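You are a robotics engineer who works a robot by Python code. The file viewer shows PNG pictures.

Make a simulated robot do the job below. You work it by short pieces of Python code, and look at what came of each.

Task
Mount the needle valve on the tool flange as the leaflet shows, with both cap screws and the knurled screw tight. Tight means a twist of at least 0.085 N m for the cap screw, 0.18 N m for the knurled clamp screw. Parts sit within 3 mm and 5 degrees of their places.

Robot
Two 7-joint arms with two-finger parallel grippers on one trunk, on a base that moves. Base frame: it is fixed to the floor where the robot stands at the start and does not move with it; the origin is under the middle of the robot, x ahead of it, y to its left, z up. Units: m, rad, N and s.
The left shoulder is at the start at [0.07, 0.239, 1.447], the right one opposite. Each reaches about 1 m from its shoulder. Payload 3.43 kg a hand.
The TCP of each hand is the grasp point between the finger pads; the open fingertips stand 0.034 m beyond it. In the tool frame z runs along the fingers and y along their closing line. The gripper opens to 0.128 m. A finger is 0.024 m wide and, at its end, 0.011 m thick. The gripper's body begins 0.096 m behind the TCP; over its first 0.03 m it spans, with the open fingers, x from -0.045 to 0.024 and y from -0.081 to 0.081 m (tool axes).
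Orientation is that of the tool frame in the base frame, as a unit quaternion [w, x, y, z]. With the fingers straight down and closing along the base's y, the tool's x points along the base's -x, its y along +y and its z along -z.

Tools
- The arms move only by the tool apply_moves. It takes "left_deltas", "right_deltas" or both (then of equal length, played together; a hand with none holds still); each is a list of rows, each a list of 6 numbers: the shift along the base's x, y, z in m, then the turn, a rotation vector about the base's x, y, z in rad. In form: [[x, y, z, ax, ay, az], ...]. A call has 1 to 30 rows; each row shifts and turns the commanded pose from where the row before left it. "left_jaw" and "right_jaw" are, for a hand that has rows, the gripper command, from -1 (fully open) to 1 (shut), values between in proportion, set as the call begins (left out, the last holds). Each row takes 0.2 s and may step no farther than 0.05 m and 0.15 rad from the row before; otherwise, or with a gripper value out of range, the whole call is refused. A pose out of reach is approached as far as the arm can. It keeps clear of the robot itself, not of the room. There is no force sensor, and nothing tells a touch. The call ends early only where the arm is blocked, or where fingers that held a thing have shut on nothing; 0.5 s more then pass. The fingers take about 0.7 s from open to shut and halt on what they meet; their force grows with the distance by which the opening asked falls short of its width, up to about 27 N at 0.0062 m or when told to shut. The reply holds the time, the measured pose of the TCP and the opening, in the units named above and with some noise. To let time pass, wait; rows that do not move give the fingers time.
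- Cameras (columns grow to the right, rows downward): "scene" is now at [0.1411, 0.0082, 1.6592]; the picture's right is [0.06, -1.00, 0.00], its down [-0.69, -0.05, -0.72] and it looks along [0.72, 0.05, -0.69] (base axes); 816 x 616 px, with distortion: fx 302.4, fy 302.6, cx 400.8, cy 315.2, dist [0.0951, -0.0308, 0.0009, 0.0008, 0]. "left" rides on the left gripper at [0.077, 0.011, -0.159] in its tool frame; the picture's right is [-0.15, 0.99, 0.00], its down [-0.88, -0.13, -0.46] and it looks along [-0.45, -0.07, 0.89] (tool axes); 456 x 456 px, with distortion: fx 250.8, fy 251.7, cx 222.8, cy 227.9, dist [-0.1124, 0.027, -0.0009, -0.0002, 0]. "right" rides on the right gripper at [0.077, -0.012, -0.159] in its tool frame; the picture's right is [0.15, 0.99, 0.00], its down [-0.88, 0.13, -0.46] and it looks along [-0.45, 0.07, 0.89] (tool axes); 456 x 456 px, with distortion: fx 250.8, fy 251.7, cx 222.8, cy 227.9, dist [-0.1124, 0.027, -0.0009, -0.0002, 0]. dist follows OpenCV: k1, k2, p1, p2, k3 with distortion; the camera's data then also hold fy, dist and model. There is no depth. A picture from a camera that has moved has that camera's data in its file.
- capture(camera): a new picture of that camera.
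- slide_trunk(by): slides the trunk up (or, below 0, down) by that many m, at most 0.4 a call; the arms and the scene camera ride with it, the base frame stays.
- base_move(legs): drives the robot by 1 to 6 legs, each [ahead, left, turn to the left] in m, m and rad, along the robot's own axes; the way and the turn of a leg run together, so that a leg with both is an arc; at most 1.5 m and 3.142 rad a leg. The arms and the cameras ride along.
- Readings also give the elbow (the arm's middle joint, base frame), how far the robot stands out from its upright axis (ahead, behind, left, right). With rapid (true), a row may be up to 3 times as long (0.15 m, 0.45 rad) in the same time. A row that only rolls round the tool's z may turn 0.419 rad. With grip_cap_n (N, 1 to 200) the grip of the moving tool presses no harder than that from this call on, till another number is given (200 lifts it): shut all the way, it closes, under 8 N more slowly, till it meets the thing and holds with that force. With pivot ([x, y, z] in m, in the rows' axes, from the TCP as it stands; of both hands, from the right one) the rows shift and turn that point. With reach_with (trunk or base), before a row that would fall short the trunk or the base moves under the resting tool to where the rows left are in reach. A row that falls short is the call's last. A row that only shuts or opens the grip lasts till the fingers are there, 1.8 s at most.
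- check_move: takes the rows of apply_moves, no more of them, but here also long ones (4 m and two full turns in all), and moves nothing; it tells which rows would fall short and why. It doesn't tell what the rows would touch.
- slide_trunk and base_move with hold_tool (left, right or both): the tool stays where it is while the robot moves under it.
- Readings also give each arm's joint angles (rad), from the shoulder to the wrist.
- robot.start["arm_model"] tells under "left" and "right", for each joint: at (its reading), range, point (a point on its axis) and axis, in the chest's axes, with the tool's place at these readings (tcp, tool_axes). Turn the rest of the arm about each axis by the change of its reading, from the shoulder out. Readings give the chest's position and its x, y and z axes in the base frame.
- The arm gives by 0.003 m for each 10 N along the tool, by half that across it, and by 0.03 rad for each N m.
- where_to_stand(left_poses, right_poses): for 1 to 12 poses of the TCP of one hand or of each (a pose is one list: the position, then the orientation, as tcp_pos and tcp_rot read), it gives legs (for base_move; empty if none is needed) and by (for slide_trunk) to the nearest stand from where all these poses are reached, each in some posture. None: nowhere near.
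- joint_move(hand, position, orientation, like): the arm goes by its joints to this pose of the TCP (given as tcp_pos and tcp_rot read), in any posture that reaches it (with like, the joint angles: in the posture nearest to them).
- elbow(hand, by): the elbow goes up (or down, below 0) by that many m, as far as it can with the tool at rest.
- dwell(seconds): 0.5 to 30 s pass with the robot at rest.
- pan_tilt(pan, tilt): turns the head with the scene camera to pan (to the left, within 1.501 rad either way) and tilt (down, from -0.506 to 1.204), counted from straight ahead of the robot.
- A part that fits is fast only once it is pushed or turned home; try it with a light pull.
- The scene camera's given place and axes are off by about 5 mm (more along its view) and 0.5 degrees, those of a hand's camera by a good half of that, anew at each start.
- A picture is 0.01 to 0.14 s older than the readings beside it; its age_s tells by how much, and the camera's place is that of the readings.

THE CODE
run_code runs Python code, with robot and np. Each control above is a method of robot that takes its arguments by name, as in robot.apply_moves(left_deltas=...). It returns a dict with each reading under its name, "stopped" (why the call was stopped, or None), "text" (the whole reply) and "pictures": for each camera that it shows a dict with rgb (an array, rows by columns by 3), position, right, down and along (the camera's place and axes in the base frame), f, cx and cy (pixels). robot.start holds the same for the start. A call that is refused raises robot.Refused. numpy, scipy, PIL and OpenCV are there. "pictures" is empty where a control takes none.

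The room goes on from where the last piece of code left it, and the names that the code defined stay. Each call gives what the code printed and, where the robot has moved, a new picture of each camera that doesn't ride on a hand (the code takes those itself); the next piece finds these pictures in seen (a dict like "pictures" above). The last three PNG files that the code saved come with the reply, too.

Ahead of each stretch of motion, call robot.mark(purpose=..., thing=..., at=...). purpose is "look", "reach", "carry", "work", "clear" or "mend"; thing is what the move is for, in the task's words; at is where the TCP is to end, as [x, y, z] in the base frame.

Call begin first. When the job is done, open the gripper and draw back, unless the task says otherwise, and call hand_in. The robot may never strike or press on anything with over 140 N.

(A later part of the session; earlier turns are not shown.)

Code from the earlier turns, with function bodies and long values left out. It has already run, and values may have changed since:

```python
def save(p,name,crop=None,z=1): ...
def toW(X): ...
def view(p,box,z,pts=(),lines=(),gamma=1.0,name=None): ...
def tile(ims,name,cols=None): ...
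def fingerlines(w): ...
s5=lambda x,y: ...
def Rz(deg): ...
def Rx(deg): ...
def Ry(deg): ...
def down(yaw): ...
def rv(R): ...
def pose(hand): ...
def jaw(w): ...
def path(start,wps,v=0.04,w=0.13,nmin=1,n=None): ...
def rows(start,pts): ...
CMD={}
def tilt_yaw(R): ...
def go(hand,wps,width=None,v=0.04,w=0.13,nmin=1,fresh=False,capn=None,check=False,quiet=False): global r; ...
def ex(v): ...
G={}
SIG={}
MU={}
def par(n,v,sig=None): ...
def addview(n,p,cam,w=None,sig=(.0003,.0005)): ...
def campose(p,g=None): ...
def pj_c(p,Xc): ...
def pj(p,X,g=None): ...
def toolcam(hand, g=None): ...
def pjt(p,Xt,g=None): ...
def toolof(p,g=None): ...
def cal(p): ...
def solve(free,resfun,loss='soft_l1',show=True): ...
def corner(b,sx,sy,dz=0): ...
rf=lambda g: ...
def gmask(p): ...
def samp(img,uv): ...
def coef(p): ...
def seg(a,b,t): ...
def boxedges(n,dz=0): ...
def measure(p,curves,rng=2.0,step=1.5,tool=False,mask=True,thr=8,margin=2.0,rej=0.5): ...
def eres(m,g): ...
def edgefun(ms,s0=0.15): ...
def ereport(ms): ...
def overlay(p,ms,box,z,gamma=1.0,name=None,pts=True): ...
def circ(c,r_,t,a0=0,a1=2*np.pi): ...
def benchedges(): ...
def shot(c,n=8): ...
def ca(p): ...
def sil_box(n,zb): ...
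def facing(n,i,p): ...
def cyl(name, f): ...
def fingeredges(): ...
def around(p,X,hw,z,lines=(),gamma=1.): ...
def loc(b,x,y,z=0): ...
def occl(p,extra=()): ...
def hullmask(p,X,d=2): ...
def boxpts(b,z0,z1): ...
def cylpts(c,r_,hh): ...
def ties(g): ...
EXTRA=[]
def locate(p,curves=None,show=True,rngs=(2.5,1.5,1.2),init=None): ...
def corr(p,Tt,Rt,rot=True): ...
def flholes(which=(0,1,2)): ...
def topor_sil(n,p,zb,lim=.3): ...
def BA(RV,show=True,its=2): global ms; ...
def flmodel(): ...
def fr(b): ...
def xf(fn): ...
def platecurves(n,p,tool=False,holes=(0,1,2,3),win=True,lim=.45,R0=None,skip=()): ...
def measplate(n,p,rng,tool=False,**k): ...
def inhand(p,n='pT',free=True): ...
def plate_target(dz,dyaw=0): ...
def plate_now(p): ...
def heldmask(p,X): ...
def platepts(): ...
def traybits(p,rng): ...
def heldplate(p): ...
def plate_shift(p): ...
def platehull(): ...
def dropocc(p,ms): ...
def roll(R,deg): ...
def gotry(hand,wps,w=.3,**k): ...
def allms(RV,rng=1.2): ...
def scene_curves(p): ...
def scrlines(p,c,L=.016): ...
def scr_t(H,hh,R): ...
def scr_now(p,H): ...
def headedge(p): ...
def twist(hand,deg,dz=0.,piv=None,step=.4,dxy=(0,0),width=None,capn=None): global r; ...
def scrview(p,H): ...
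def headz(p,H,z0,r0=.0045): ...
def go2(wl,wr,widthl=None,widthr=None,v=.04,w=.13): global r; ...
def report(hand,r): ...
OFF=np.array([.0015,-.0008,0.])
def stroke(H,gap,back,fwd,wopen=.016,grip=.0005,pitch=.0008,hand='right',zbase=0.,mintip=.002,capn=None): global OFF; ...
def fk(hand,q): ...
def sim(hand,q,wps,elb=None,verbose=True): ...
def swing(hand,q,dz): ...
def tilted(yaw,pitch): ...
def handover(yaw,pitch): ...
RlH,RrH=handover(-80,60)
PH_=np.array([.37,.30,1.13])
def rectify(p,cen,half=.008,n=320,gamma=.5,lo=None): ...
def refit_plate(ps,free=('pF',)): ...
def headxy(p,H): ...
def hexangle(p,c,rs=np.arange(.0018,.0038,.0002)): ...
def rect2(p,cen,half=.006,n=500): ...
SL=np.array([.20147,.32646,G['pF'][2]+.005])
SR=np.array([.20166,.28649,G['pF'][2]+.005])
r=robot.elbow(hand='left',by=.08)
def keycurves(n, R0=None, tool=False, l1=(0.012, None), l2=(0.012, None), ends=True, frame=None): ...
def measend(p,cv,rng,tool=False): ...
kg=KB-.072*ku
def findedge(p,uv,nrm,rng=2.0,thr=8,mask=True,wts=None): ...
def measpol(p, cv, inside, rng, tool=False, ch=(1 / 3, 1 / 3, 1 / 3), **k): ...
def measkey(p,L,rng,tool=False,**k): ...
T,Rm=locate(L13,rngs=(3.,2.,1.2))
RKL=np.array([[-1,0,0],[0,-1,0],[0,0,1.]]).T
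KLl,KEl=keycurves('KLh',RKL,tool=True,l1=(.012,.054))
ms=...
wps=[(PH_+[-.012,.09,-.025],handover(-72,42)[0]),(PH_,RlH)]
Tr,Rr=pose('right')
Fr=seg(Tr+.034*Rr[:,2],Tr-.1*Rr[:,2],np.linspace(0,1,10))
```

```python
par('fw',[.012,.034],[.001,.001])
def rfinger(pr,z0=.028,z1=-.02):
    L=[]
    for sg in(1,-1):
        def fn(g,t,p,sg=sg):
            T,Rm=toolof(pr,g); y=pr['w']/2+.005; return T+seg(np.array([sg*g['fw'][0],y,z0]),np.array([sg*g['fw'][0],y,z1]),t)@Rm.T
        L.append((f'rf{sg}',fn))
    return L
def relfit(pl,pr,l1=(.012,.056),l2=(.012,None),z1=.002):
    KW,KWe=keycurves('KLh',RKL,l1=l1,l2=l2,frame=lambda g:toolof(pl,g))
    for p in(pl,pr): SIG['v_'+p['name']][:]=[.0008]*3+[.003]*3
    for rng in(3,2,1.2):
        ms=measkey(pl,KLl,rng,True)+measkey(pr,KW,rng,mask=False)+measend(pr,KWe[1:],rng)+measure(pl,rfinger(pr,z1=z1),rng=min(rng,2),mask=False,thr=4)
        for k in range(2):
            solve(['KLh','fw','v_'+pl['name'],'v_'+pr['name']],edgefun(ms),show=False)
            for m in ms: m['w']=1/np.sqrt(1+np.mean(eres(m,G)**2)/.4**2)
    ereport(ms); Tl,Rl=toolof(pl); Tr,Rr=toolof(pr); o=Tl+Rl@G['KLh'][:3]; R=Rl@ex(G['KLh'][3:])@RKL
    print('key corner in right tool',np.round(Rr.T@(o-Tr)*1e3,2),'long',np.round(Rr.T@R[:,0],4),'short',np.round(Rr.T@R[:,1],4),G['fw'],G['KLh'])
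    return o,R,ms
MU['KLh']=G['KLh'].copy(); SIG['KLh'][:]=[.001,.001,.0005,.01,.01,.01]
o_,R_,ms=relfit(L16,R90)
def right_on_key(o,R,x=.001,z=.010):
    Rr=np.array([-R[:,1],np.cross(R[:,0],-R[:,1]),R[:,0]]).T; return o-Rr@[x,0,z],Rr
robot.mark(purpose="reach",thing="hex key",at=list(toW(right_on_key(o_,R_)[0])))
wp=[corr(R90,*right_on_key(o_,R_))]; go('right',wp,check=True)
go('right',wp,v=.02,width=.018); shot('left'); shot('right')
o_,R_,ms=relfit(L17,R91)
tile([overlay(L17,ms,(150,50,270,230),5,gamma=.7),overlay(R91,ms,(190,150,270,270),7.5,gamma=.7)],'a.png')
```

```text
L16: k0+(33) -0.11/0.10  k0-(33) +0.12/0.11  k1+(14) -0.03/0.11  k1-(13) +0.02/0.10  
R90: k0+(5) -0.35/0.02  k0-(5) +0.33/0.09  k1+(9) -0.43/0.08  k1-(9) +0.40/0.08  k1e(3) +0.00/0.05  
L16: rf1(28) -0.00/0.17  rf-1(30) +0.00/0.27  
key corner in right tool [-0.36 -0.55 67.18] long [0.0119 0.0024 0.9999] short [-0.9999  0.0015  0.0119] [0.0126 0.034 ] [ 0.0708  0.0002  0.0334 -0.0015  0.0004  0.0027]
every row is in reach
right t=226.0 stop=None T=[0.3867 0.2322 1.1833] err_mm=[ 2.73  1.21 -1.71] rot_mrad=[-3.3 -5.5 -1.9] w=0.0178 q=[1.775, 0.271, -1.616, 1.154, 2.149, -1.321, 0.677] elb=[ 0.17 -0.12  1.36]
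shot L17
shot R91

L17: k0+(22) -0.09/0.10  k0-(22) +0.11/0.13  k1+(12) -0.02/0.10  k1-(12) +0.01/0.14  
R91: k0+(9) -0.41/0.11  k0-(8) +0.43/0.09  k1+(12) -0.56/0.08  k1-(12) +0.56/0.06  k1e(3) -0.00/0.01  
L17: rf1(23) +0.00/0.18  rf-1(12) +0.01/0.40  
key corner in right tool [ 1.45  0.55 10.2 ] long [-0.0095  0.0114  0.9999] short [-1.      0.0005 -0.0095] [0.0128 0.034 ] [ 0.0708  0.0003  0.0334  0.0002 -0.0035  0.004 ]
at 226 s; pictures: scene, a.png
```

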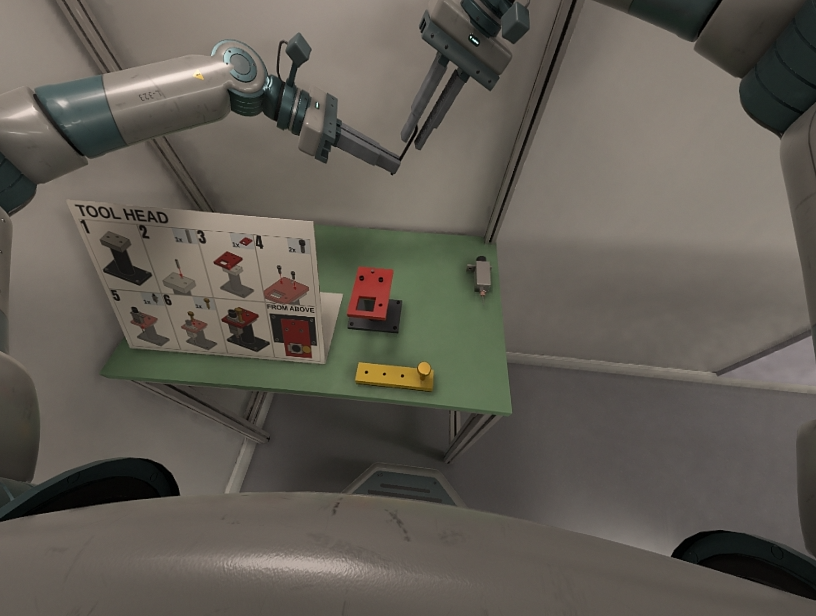

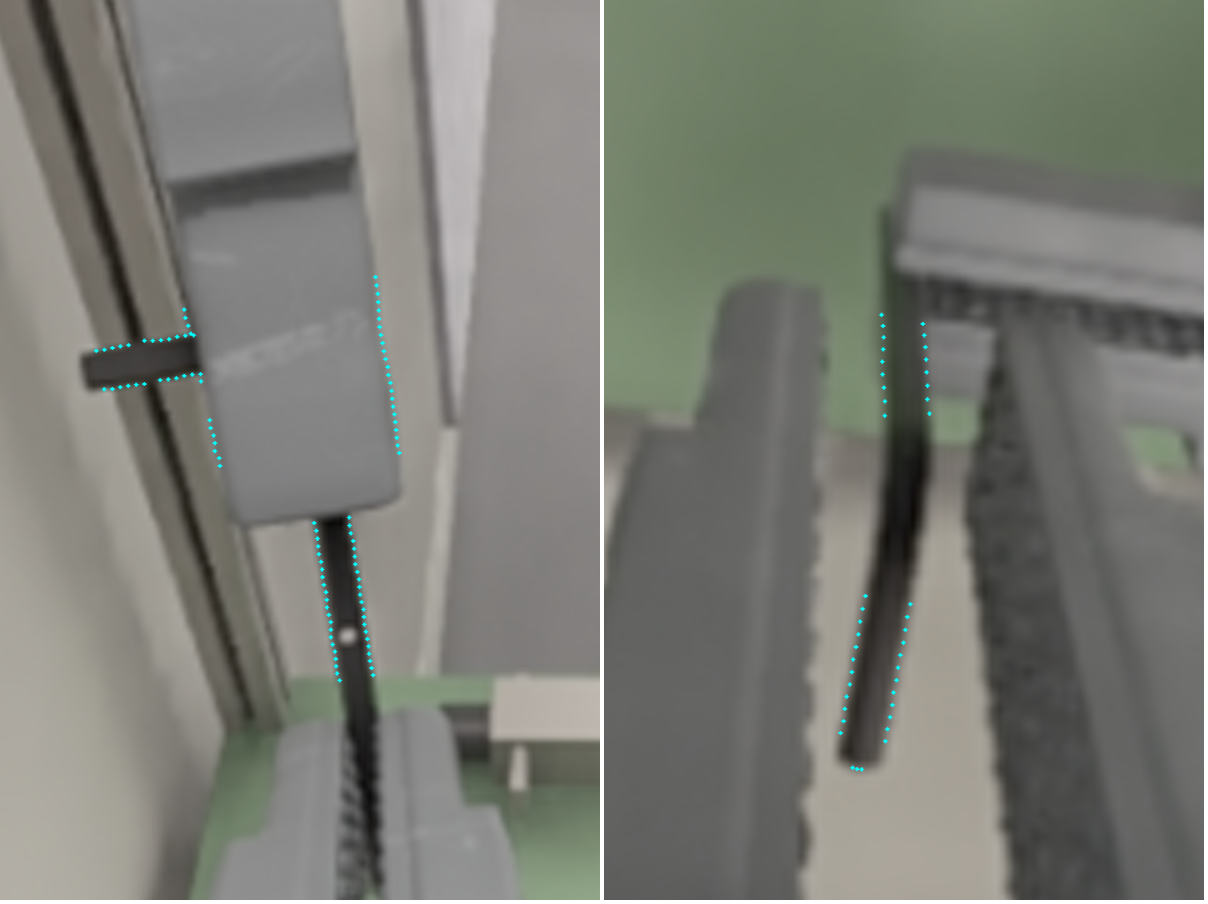

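```python
c=CMD['right']
go('right',[(c[0]+c[1][:,1]*.0005,None)],width=0); shot('left'); shot('right')
HO={'left':CMD['left'],'right':CMD['right']}
if .002<r['right_gripper_width']<.006:
    robot.mark(purpose="clear",thing="hex key",at=list(toW(PH_-.07*RlH[:,2])))
    go('left',[(None,None)],width=.022); shot('left'); shot('right')
    c=CMD['left']; go('left',[(c[0]-.065*c[1][:,2],None)],v=.025); shot('left'); shot('right'); print(r['stands out'])
    tile([view(L19,(150,50,270,250),5,gamma=.7),view(L20,(150,50,270,250),5,gamma=.7),view(R94,(200,150,260,270),8.3,gamma=.7)],'a.png')
```

```text
right t=226.7 stop=None T=[0.3865 0.2321 1.1836] err_mm=[ 2.53  0.71 -1.64] rot_mrad=[ 0.2 -3.3 -1.9] w=0.0044 q=[1.773, 0.271, -1.614, 1.154, 2.15, -1.319, 0.679] elb=[ 0.17 -0.12  1.36]
shot L18
shot R92
left t=227.8 stop=None T=[0.3723 0.3006 1.1296] err_mm=[ 2.25  0.65 -0.37] rot_mrad=[-5.4 10.1  3.6] w=0.0217 q=[1.513, 0.794, -1.538, 1.595, -0.833, 0.766, -0.941] elb=[0.07 0.72 1.25]
shot L19
shot R93
left t=229.1 stop=None T=[0.3643 0.3559 1.1619] err_mm=[ 4.07  0.44 -0.61] rot_mrad=[-3.6  7.7  3.3] w=0.0217 q=[1.536, 0.888, -1.485, 1.595, -0.791, 0.88, -0.969] elb=[0.05 0.75 1.27]
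shot L20
shot R94
[0.785, 0.299, 0.629, 0.396]
at 229 s; pictures: scene, a.png
```

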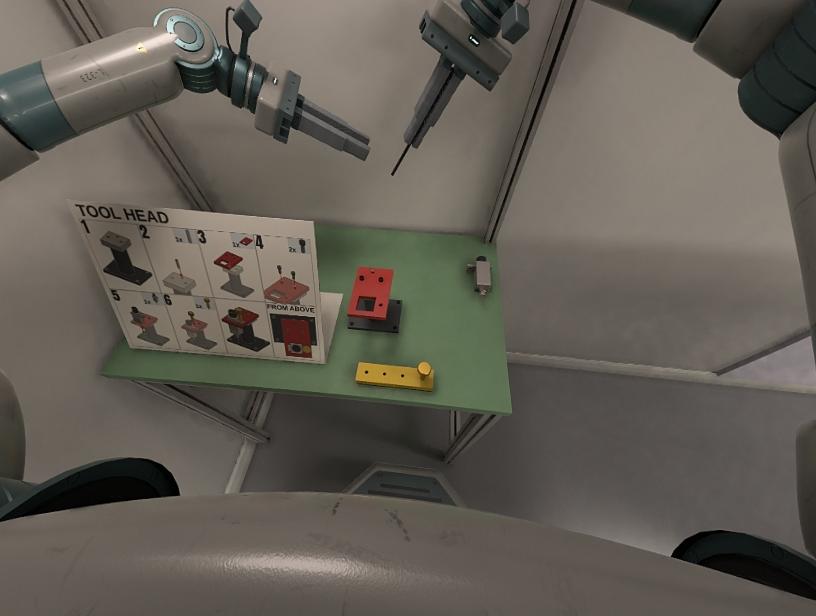

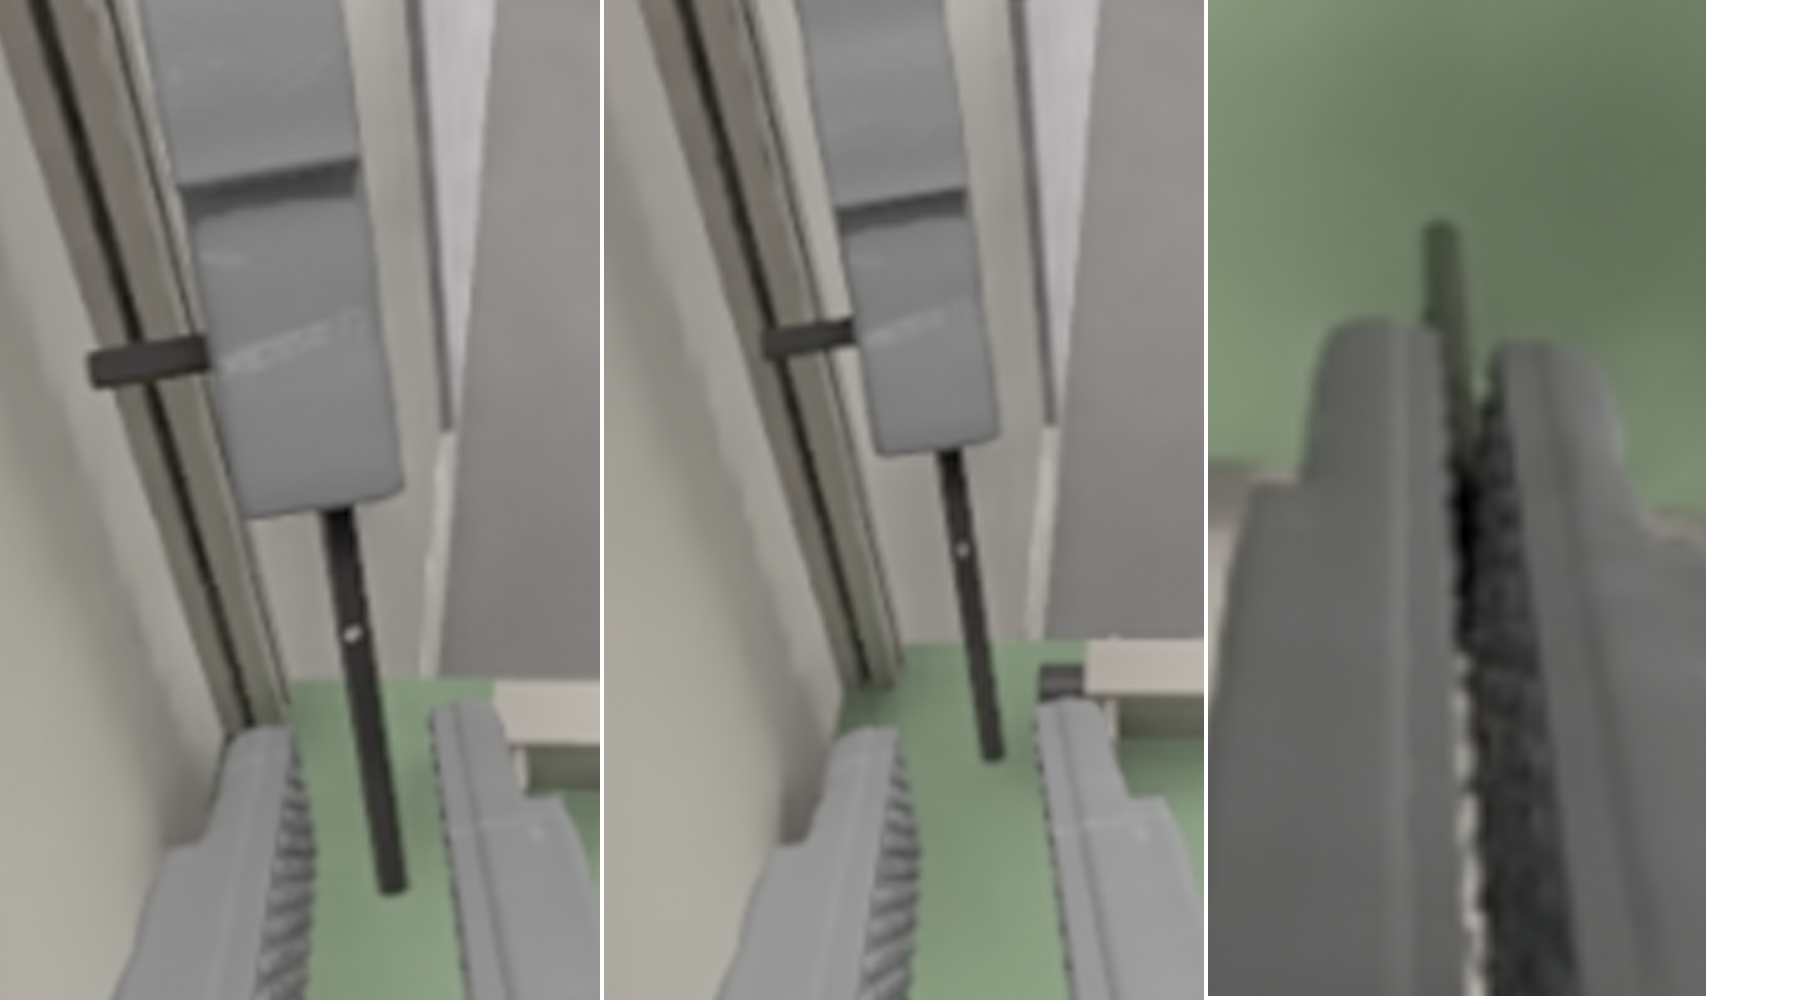

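```python
RKR=np.array([[0,0,1],[-1,0,0],[0,-1,0.]]).T
par('KR',[.00145,0,.0102,0,-.0095,0],[.001,.0002,.0006,.01,.02,.005]); par('rho',[.0024],.001)
def keyR(l1,l2):
    L,E=keycurves('KR',RKR,tool=True,l1=l1,l2=l2)
    wrap=lambda fn:(lambda g,t,p:fn({**g,'KD':np.r_[g['KD'][:2],g['rho']]},t,p))
    return [(n,wrap(f)) for n,f in L],E
KRl,KRe=keyR((.064,.091),None)
for p in(L19,L20,R93,R94): SIG['v_'+p['name']][:]=[.0008]*3+[.003]*3
for rng in(3,2,1.2):
    ms=measkey(R94,KRl,min(rng,1.5),True,margin=.5,step=.7,thr=4)+measend(R94,KRe,2,True)
    for pl,pr in((L19,R93),(L20,R94)):
        KW,KWe=keycurves('KR',RKR,l1=(.03,None),l2=(.018,None),frame=lambda g,pr=pr:toolof(pr,g))
        ms+=measkey(pl,KW,rng,mask=False)+measend(pl,KWe,rng)+measure(pl,rfinger(pr,z1=-.03),rng=min(rng,2),mask=False,thr=4)
    for k in range(2):
        solve(['KR','rho','fw','v_L19','v_L20','v_R93','v_R94'],edgefun(ms),show=rng<2 and k==1)
        for m in ms: m['w']=1/np.sqrt(1+np.mean(eres(m,G)**2)/.4**2)
ereport(ms); Rk=ex(G['KR'][3:])@RKR; KTIP=G['KR'][:3]+Rk[:,0]*G['KD'][0]; print(KTIP,Rk)
tile([overlay(L19,ms,(150,50,270,250),5,gamma=.7),overlay(L20,ms,(150,50,270,250),5,gamma=.7),overlay(R94,ms,(215,165,245,215),20,gamma=.7)],'a.png')
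```

```text
KR [ 2.06  0.01  9.75 -0.1  -0.29  0.35] +- [0.1  0.18 0.44 2.48 1.76 4.95]
rho [2.37] +- [0.07]
fw [13.2 34. ] +- [0.05 1.  ]
v_L19 [-0.07  0.06  0.2  -1.97 -0.87 -0.68] +- [0.64 0.65 0.65 2.59 2.65 2.21]
v_L20 [-0.07  0.34 -0.49  0.09  1.85 -2.3 ] +- [0.66 0.67 0.66 2.47 2.54 2.19]
v_R93 [ 0.17 -0.   -0.15  0.03 -1.37  0.36] +- [0.65 0.64 0.64 2.13 2.49 2.88]
v_R94 [-0.57 -0.12 -0.14 -2.57 -1.12 -1.03] +- [0.67 0.67 0.66 2.17 2.54 2.92]

R94: k0+(9) -0.01/0.03  k0-(9) -0.01/0.08  k0e(3) +0.05/0.02  
L19: k0+(44) -0.07/0.09  k0-(44) +0.14/0.11  k1+(8) +0.00/0.09  k1-(7) +0.01/0.11  k0e(3) +0.03/0.01  k1e(3) +0.15/0.04  rf1(57) -0.07/0.25  rf-1(30) +0.33/0.36  
L20: k0+(35) -0.13/0.08  k0-(35) +0.08/0.12  k1+(5) +0.06/0.08  k1-(5) -0.08/0.13  k0e(3) -0.03/0.00  k1e(3) -0.24/0.02  rf1(40) +0.11/0.21  rf-1(39) -0.48/0.39  
[0.002  0.     0.1018] [[-0.0003 -1.      0.0004]
 [ 0.0001 -0.0004 -1.    ]
 [ 1.     -0.0003  0.0001]]
at 229 s; pictures: a.png
```

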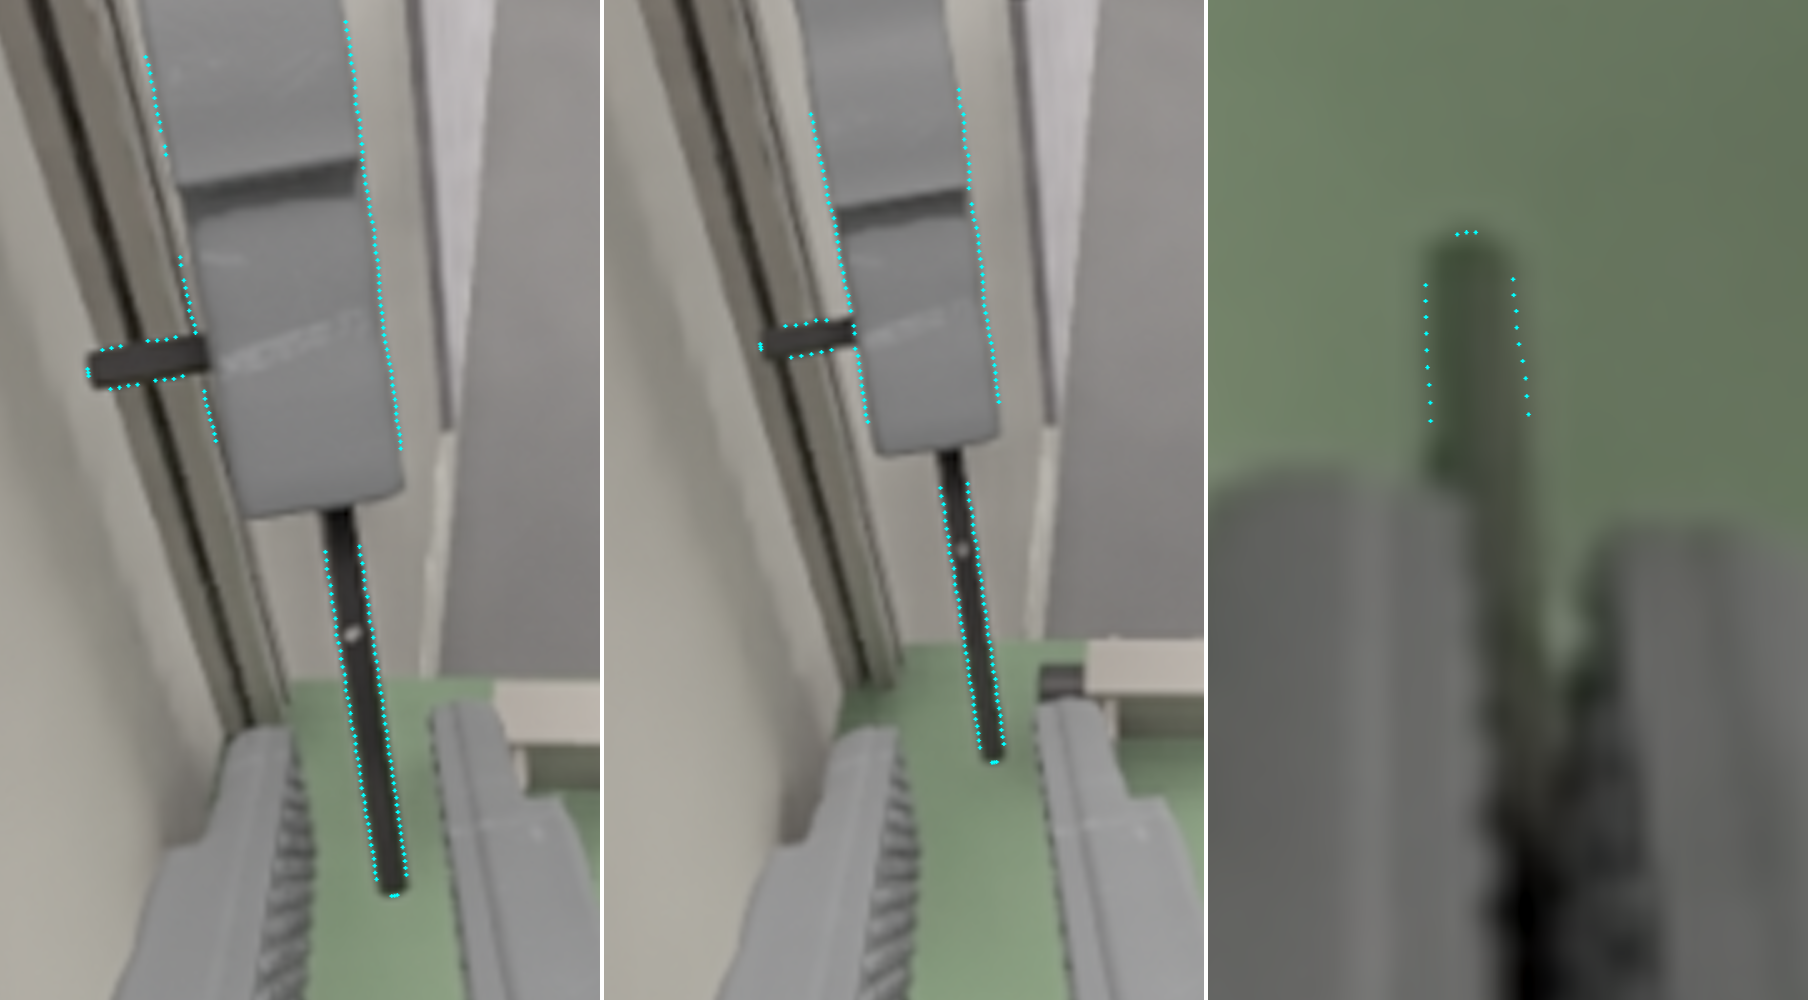

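```python
a=shot('scene',4); b=shot('left',4); c=shot('right',4)
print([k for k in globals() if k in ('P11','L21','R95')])
save(P11,'a.png',z=2); save(L21,'b.png',z=2); save(R95,'c.png',z=2)
```

```text
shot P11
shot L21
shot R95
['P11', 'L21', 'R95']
at 229 s; pictures: a.png, b.png, c.png
```

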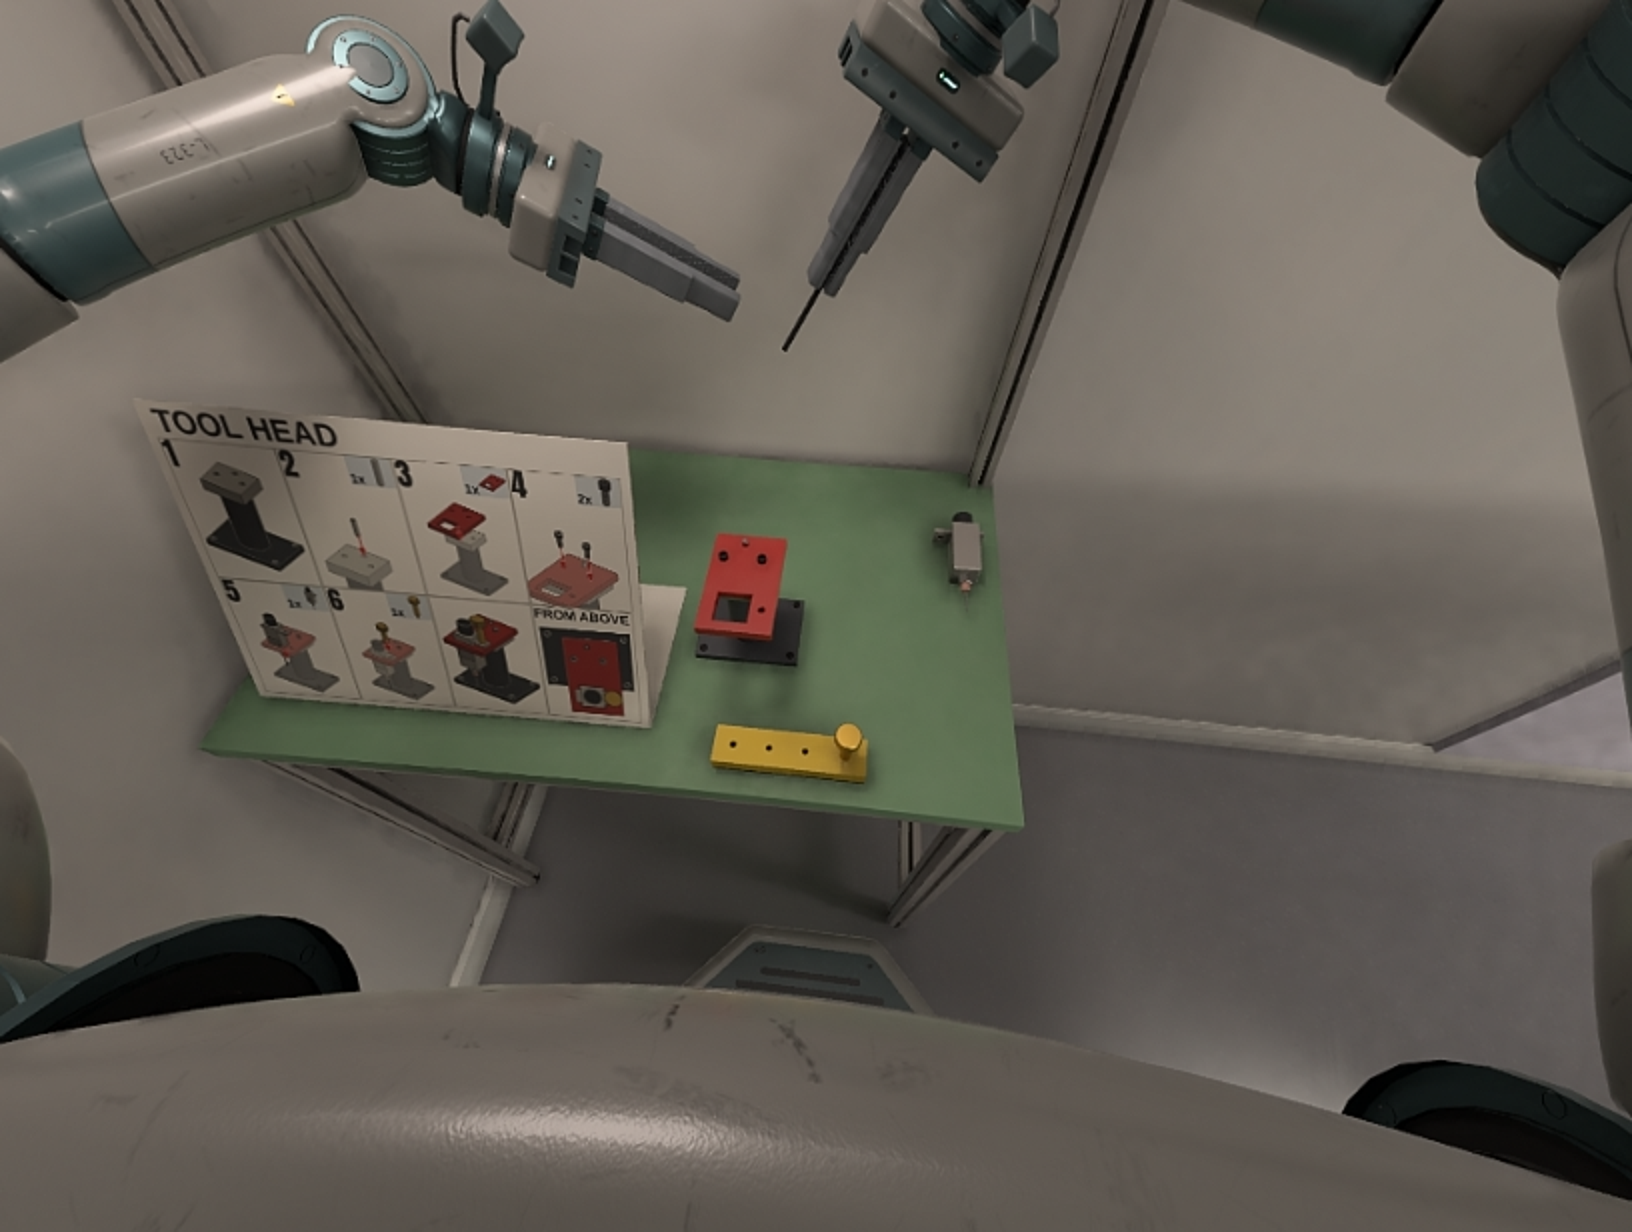

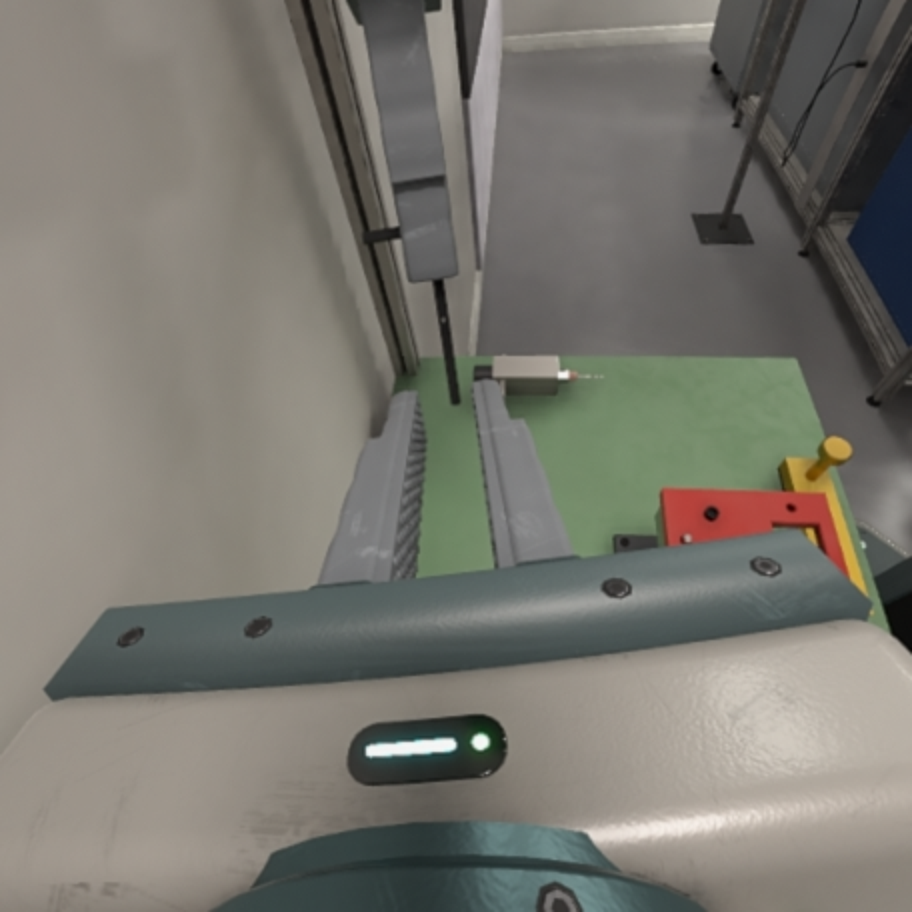

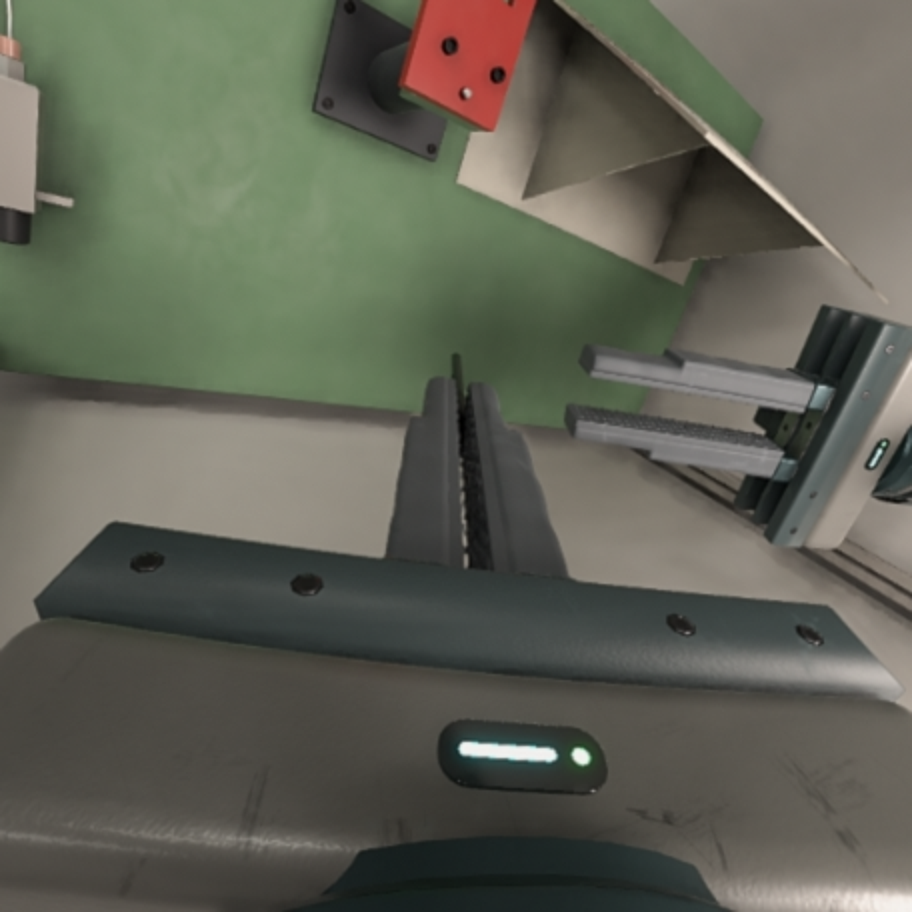

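```python
Rk=down(81); Tk=SR+[0,0,.008]-Rk@KTIP
sim('right',r['right_joint angles'],[(Tk+[.02,0,.03],Rk),(Tk,Rk)])
robot.mark(purpose='carry',thing='hex key to the right cap screw',at=list(toW(Tk)))
go('right',[(Tk+[.015,0,.025]-OFF,Rk),(Tk-OFF,Rk)],v=.035)
shot('right',8)
KX=np.array([[.002+a,b,z] for a in(-.003,.003) for b in(-.003,.003) for z in(.03,.103)])
heldmask(R96,KX); T,Rm=locate(R96); print('tip-SR',np.round((T+Rm@KTIP-SR)*1e3,2))
save(R96,'a.png',z=2)
tt=np.linspace(0,1,40)
tile([view(R96,(200,145,260,205),12,gamma=.6),view(R96,(200,145,260,205),12,gamma=.6,lines=[pj(R96,circ(SR,.00425,tt))],pts=pjt(R96,KTIP))],'b.png')
```

```text
[ 1.85  0.08 -1.7   1.61  1.84 -1.46  0.09] elbow [ 0.17 -0.04  1.39] wrist [0.22 0.29 1.36] ymax -0.04 margin 0.48 leaf 0.156 err 0.0
[ 1.82  0.08 -1.73  1.69  1.8  -1.41  0.16] elbow [ 0.17 -0.04  1.37] wrist [0.2  0.29 1.33] ymax -0.04 margin 0.48 leaf 0.136 err 0.0
right t=232.2 stop=None T=[0.2031 0.2886 1.0904] err_mm=[ 2.31  0.43 -1.22] rot_mrad=[ 4.2  0.9 -5.3] w=0.0044 q=[1.834, 0.087, -1.735, 1.707, 1.812, -1.396, 0.173] elb=[ 0.17 -0.05  1.38]
shot R96

R96: tray_f(54) +0.18/0.11  tray_l(13) -0.06/0.09  tray_b(72) -0.04/0.15  tray_r(15) -0.04/0.14  bp_fs(14) -0.16/0.12  bp_bs(11) +0.17/0.17  bf(121) -0.04/0.16  pF_of(36) -0.05/0.13  pF_ol(17) -0.07/0.16  pF_ob(24) -0.12/0.12  pF_wb(14) +0.00/0.16  pF_wr(17) -0.06/0.08  
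v [-1.06 -0.33 -0.42 -0.61  2.45  0.28]
R96 tcp [ 203.83  288.06 1090.54] tip [ 203.7   288.23 1056.54] +- [0.1  0.18 0.22] tilt [-0.21  0.28] yaw 80.72 vs cmd [ 3.02 -0.11 -1.06]
tip-SR [1.45 0.07 8.31]
at 232 s; pictures: scene, a.png, b.png
```

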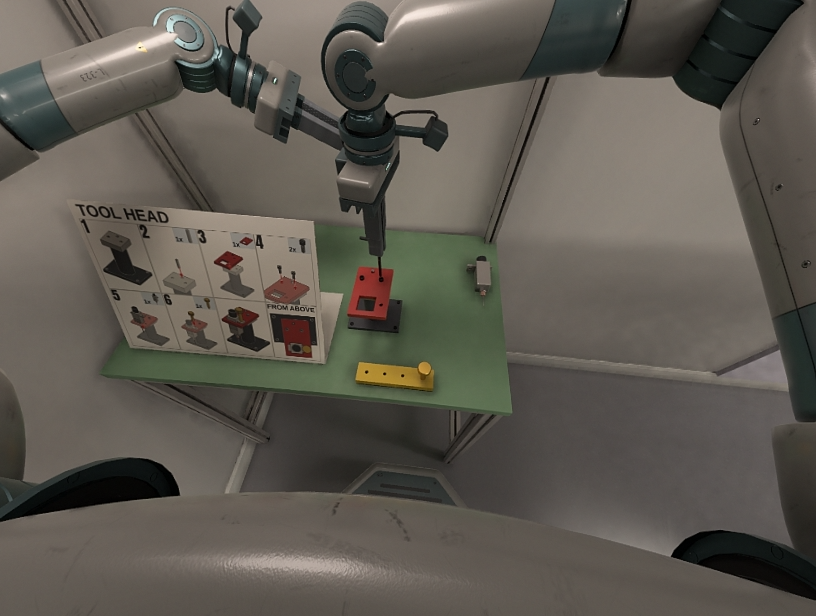

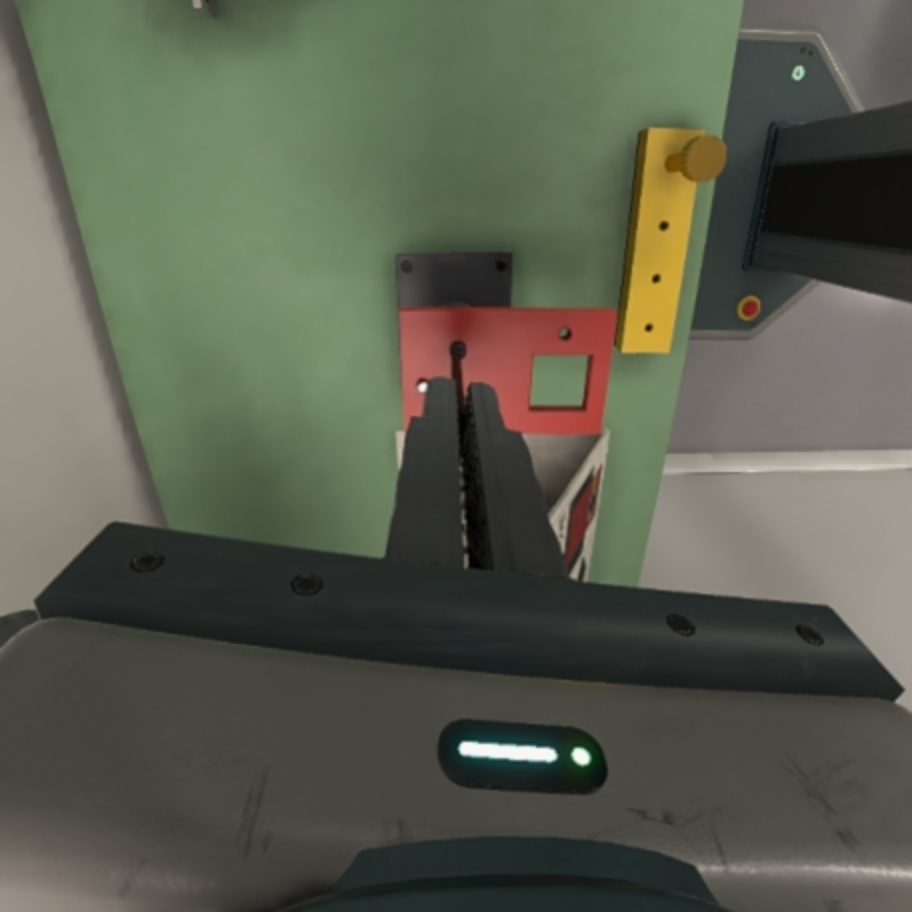

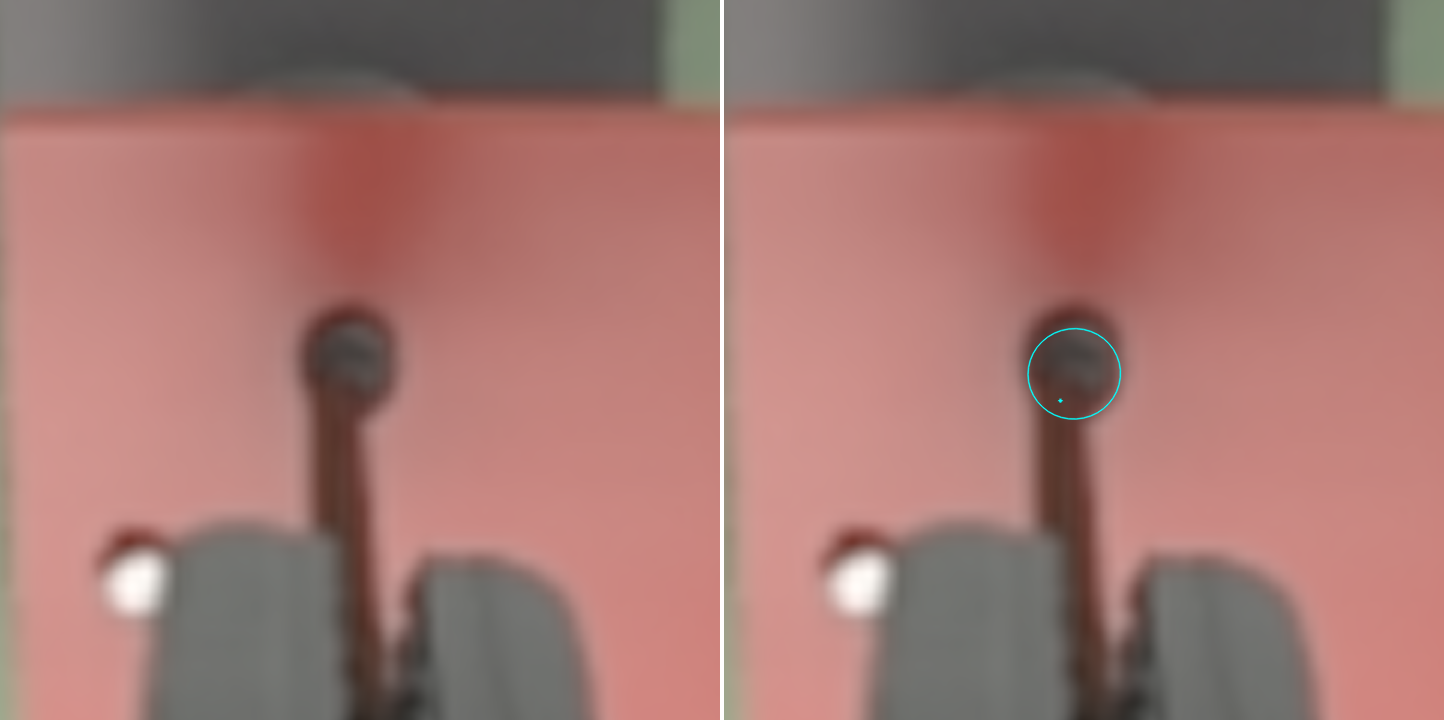

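```python
def keyshot(S,n=8,show=False):
    p=shot('right',n); heldmask(p,KX); T,Rm=locate(p,show=show); d=T+Rm@KTIP-S; p['d']=d
    print('>>> tip-S',np.round(d*1e3,2),'w',r['right_gripper_width']); return p
def keyto(p,S,dz,rot=None):
    # shift the command so that the tip lands dz above S
    T,Rm=toolof(p); c=p['cmd']
    if rot is None: return (c[0]+(S+[0,0,dz]-(T+Rm@KTIP)),c[1])
    return corr(p,S+[0,0,dz]-rot@KTIP,rot)
tg=keyto(R96,SR,.0012,Rk)
go('right',[tg],v=.004)
p=keyshot(SR)
shot('scene',16)
u,v=pj(P12,SR)[0]
tile([view(p,(200,145,260,205),12,gamma=.6,lines=[pj(p,circ(SR,.00425,tt))],pts=pjt(p,KTIP)),view(P12,(u-20,v-30,u+20,v+10),18,gamma=.6)],'b.png')
```

```text
right t=233.3 stop=None T=[0.2007 0.2892 1.0838] err_mm=[ 1.77  0.61 -0.72] rot_mrad=[ 7.4  5.  -1.3] w=0.0044 q=[1.824, 0.086, -1.738, 1.71, 1.801, -1.391, 0.171] elb=[ 0.17 -0.05  1.38]
shot R97
R97 tcp [ 201.56  289.   1083.67] tip [ 201.4   289.09 1049.67] +- [0.1  0.17 0.21] tilt [-0.28  0.14] yaw 81.22 vs cmd [ 2.58  0.4  -0.81]
>>> tip-S [-0.93  0.76  1.44] w 0.0044
shot P12
at 233 s; pictures: scene, b.png
```

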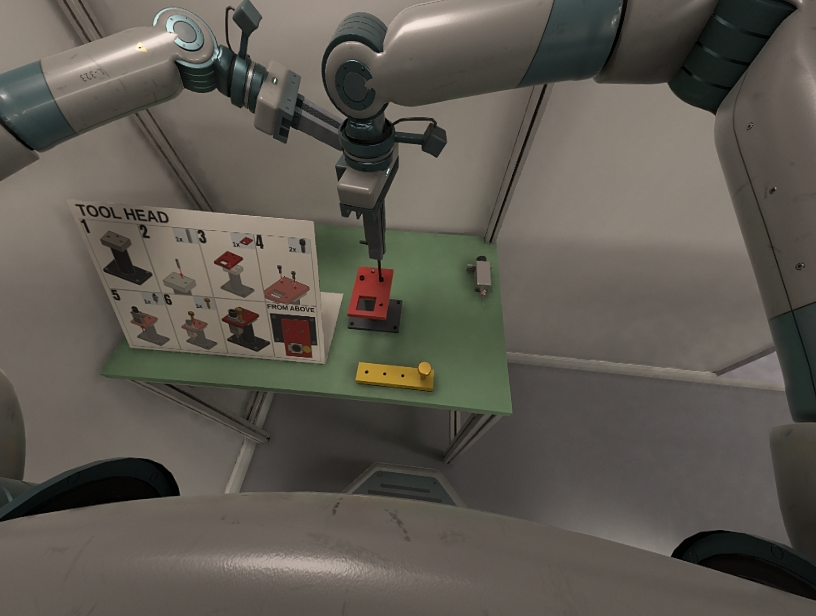

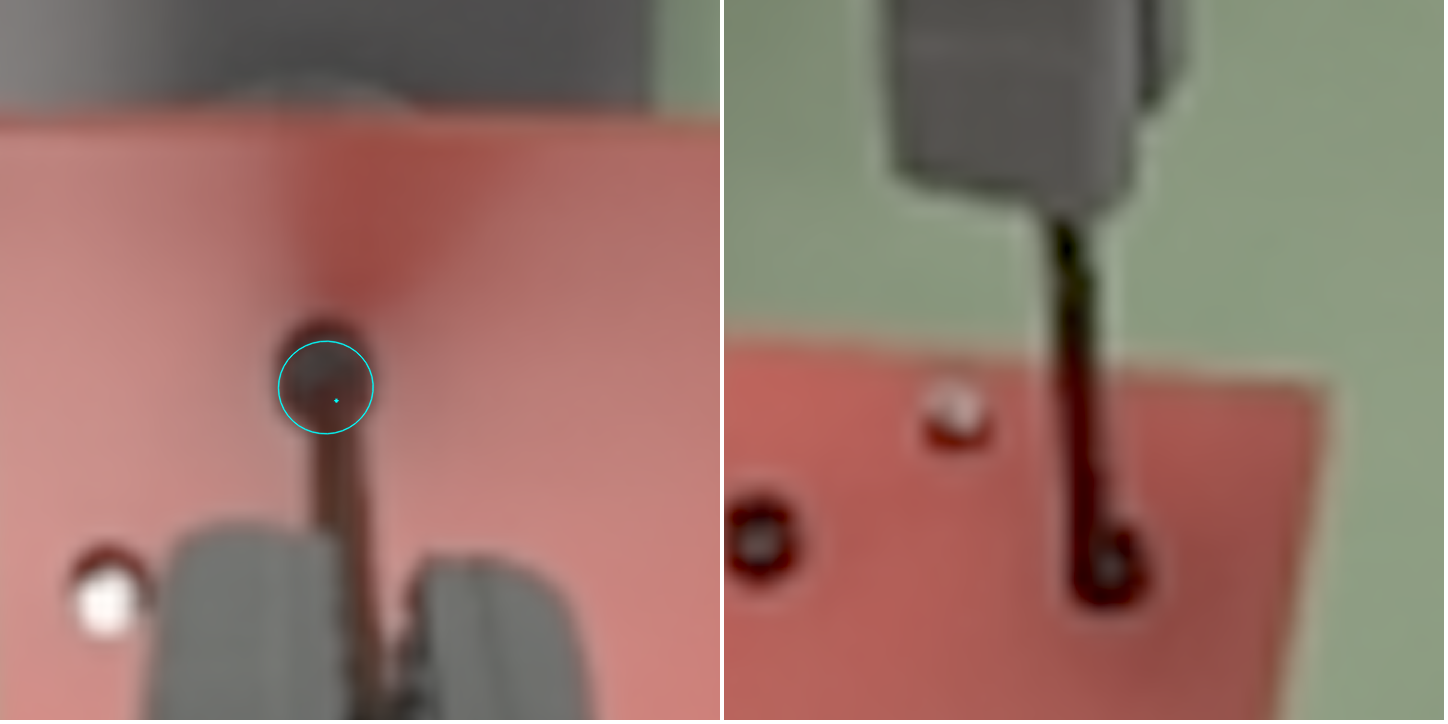

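```python
locate(P12,show=True)
from scipy.ndimage import map_coordinates as mc
def keyline(ps,p,S,zs=np.linspace(.012,.058,12)):
    T,Rm=toolof(p); Y=ps['img']@np.array([.299,.587,.114]); out=[]
    for z in zs:
        X=T+Rm@(KTIP-[0,0,z]); uv=pj(ps,X)[0]; s=np.linspace(-4,4,33); prof=mc(Y,[uv[1]+0*s,uv[0]+s],order=3)
        bg=np.interp(s,[-3.7,3.7],[prof[:3].mean(),prof[-3:].mean()]); w_=np.clip(1-prof/bg-.15,0,None); c=(w_*s).sum()/w_.sum()
        sc=(pj(ps,X+[0,.001,0])[0]-uv)[0]; out.append(c/sc)
    return np.array(out)
print('key dy mm',np.round(keyline(P12,R97,SR),2))
def headpx(ps,S):
    Y=ps['img']@np.array([.299,.587,.114]); uv=pj(ps,S-[0,0,.0025])[0]; s=np.linspace(-5,5,41); U,V=np.meshgrid(s,s); I=mc(Y,[uv[1]+V,uv[0]+U],order=3)
    bg=np.median(I[(np.hypot(U,V)>4)&(np.hypot(U,V)<5)]); w_=np.clip((1-I/bg-.1)/.25,0,1); w_[np.hypot(U,V)<1.5]=1; sc=(pj(ps,S+[0,.001,-.0025])[0]-uv)[0]
    return (w_*U).sum()/w_.sum()/sc,(w_*V).sum()/w_.sum()
locate(P11,show=True)
print('P11 heads',headpx(P11,SL),headpx(P11,SR)); print('P12 heads',headpx(P12,SL),headpx(P12,SR))
T,Rm=toolof(R97); u,v=pj(P12,SR)[0]
view(P12,(u-25,v-30,u+20,v+10),22,gamma=.6,lines=[pj(P12,circ(SR,.00425,tt)),pj(P12,circ(SL,.00425,tt)),pj(P12,np.array([T+Rm@KTIP,T+Rm@(KTIP-[0,0,.068])]))],name='a.png')
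```

```text
P12: tray_f(46) +0.02/0.15  tray_l(9) +0.05/0.13  tray_b(34) +0.04/0.15  tray_r(9) -0.09/0.16  bp_fs(31) -0.13/0.11  bp_bs(6) +0.06/0.22  br(49) -0.08/0.17  pF_of(23) +0.03/0.12  pF_ol(29) -0.09/0.07  pF_ob(20) -0.02/0.14  pF_wf(9) +0.21/0.09  pF_wr(7) -0.10/0.11  
key dy mm [ 0.52  0.73  0.74  0.73  0.79  0.71  0.52  0.38  0.26  0.55  0.36 -1.49]

P11: tray_f(47) +0.01/0.14  tray_l(9) +0.05/0.10  tray_b(34) +0.04/0.15  tray_r(9) -0.11/0.13  bp_fs(31) -0.13/0.12  bp_bs(6) +0.05/0.18  br(35) -0.09/0.17  pF_of(23) +0.04/0.14  pF_ol(29) -0.11/0.07  pF_ob(20) -0.01/0.09  pF_wf(9) +0.22/0.10  pF_wr(7) -0.10/0.10  
P11 heads (np.float64(-0.2508141001350684), np.float64(0.08101259292338082)) (np.float64(0.051362471091126), np.float64(-0.09765092557065515))
P12 heads (np.float64(-0.35164694618621684), np.float64(0.029524397207000983)) (np.float64(0.2560935657978898), np.float64(-0.8732691562604534))
at 233 s; pictures: a.png
```

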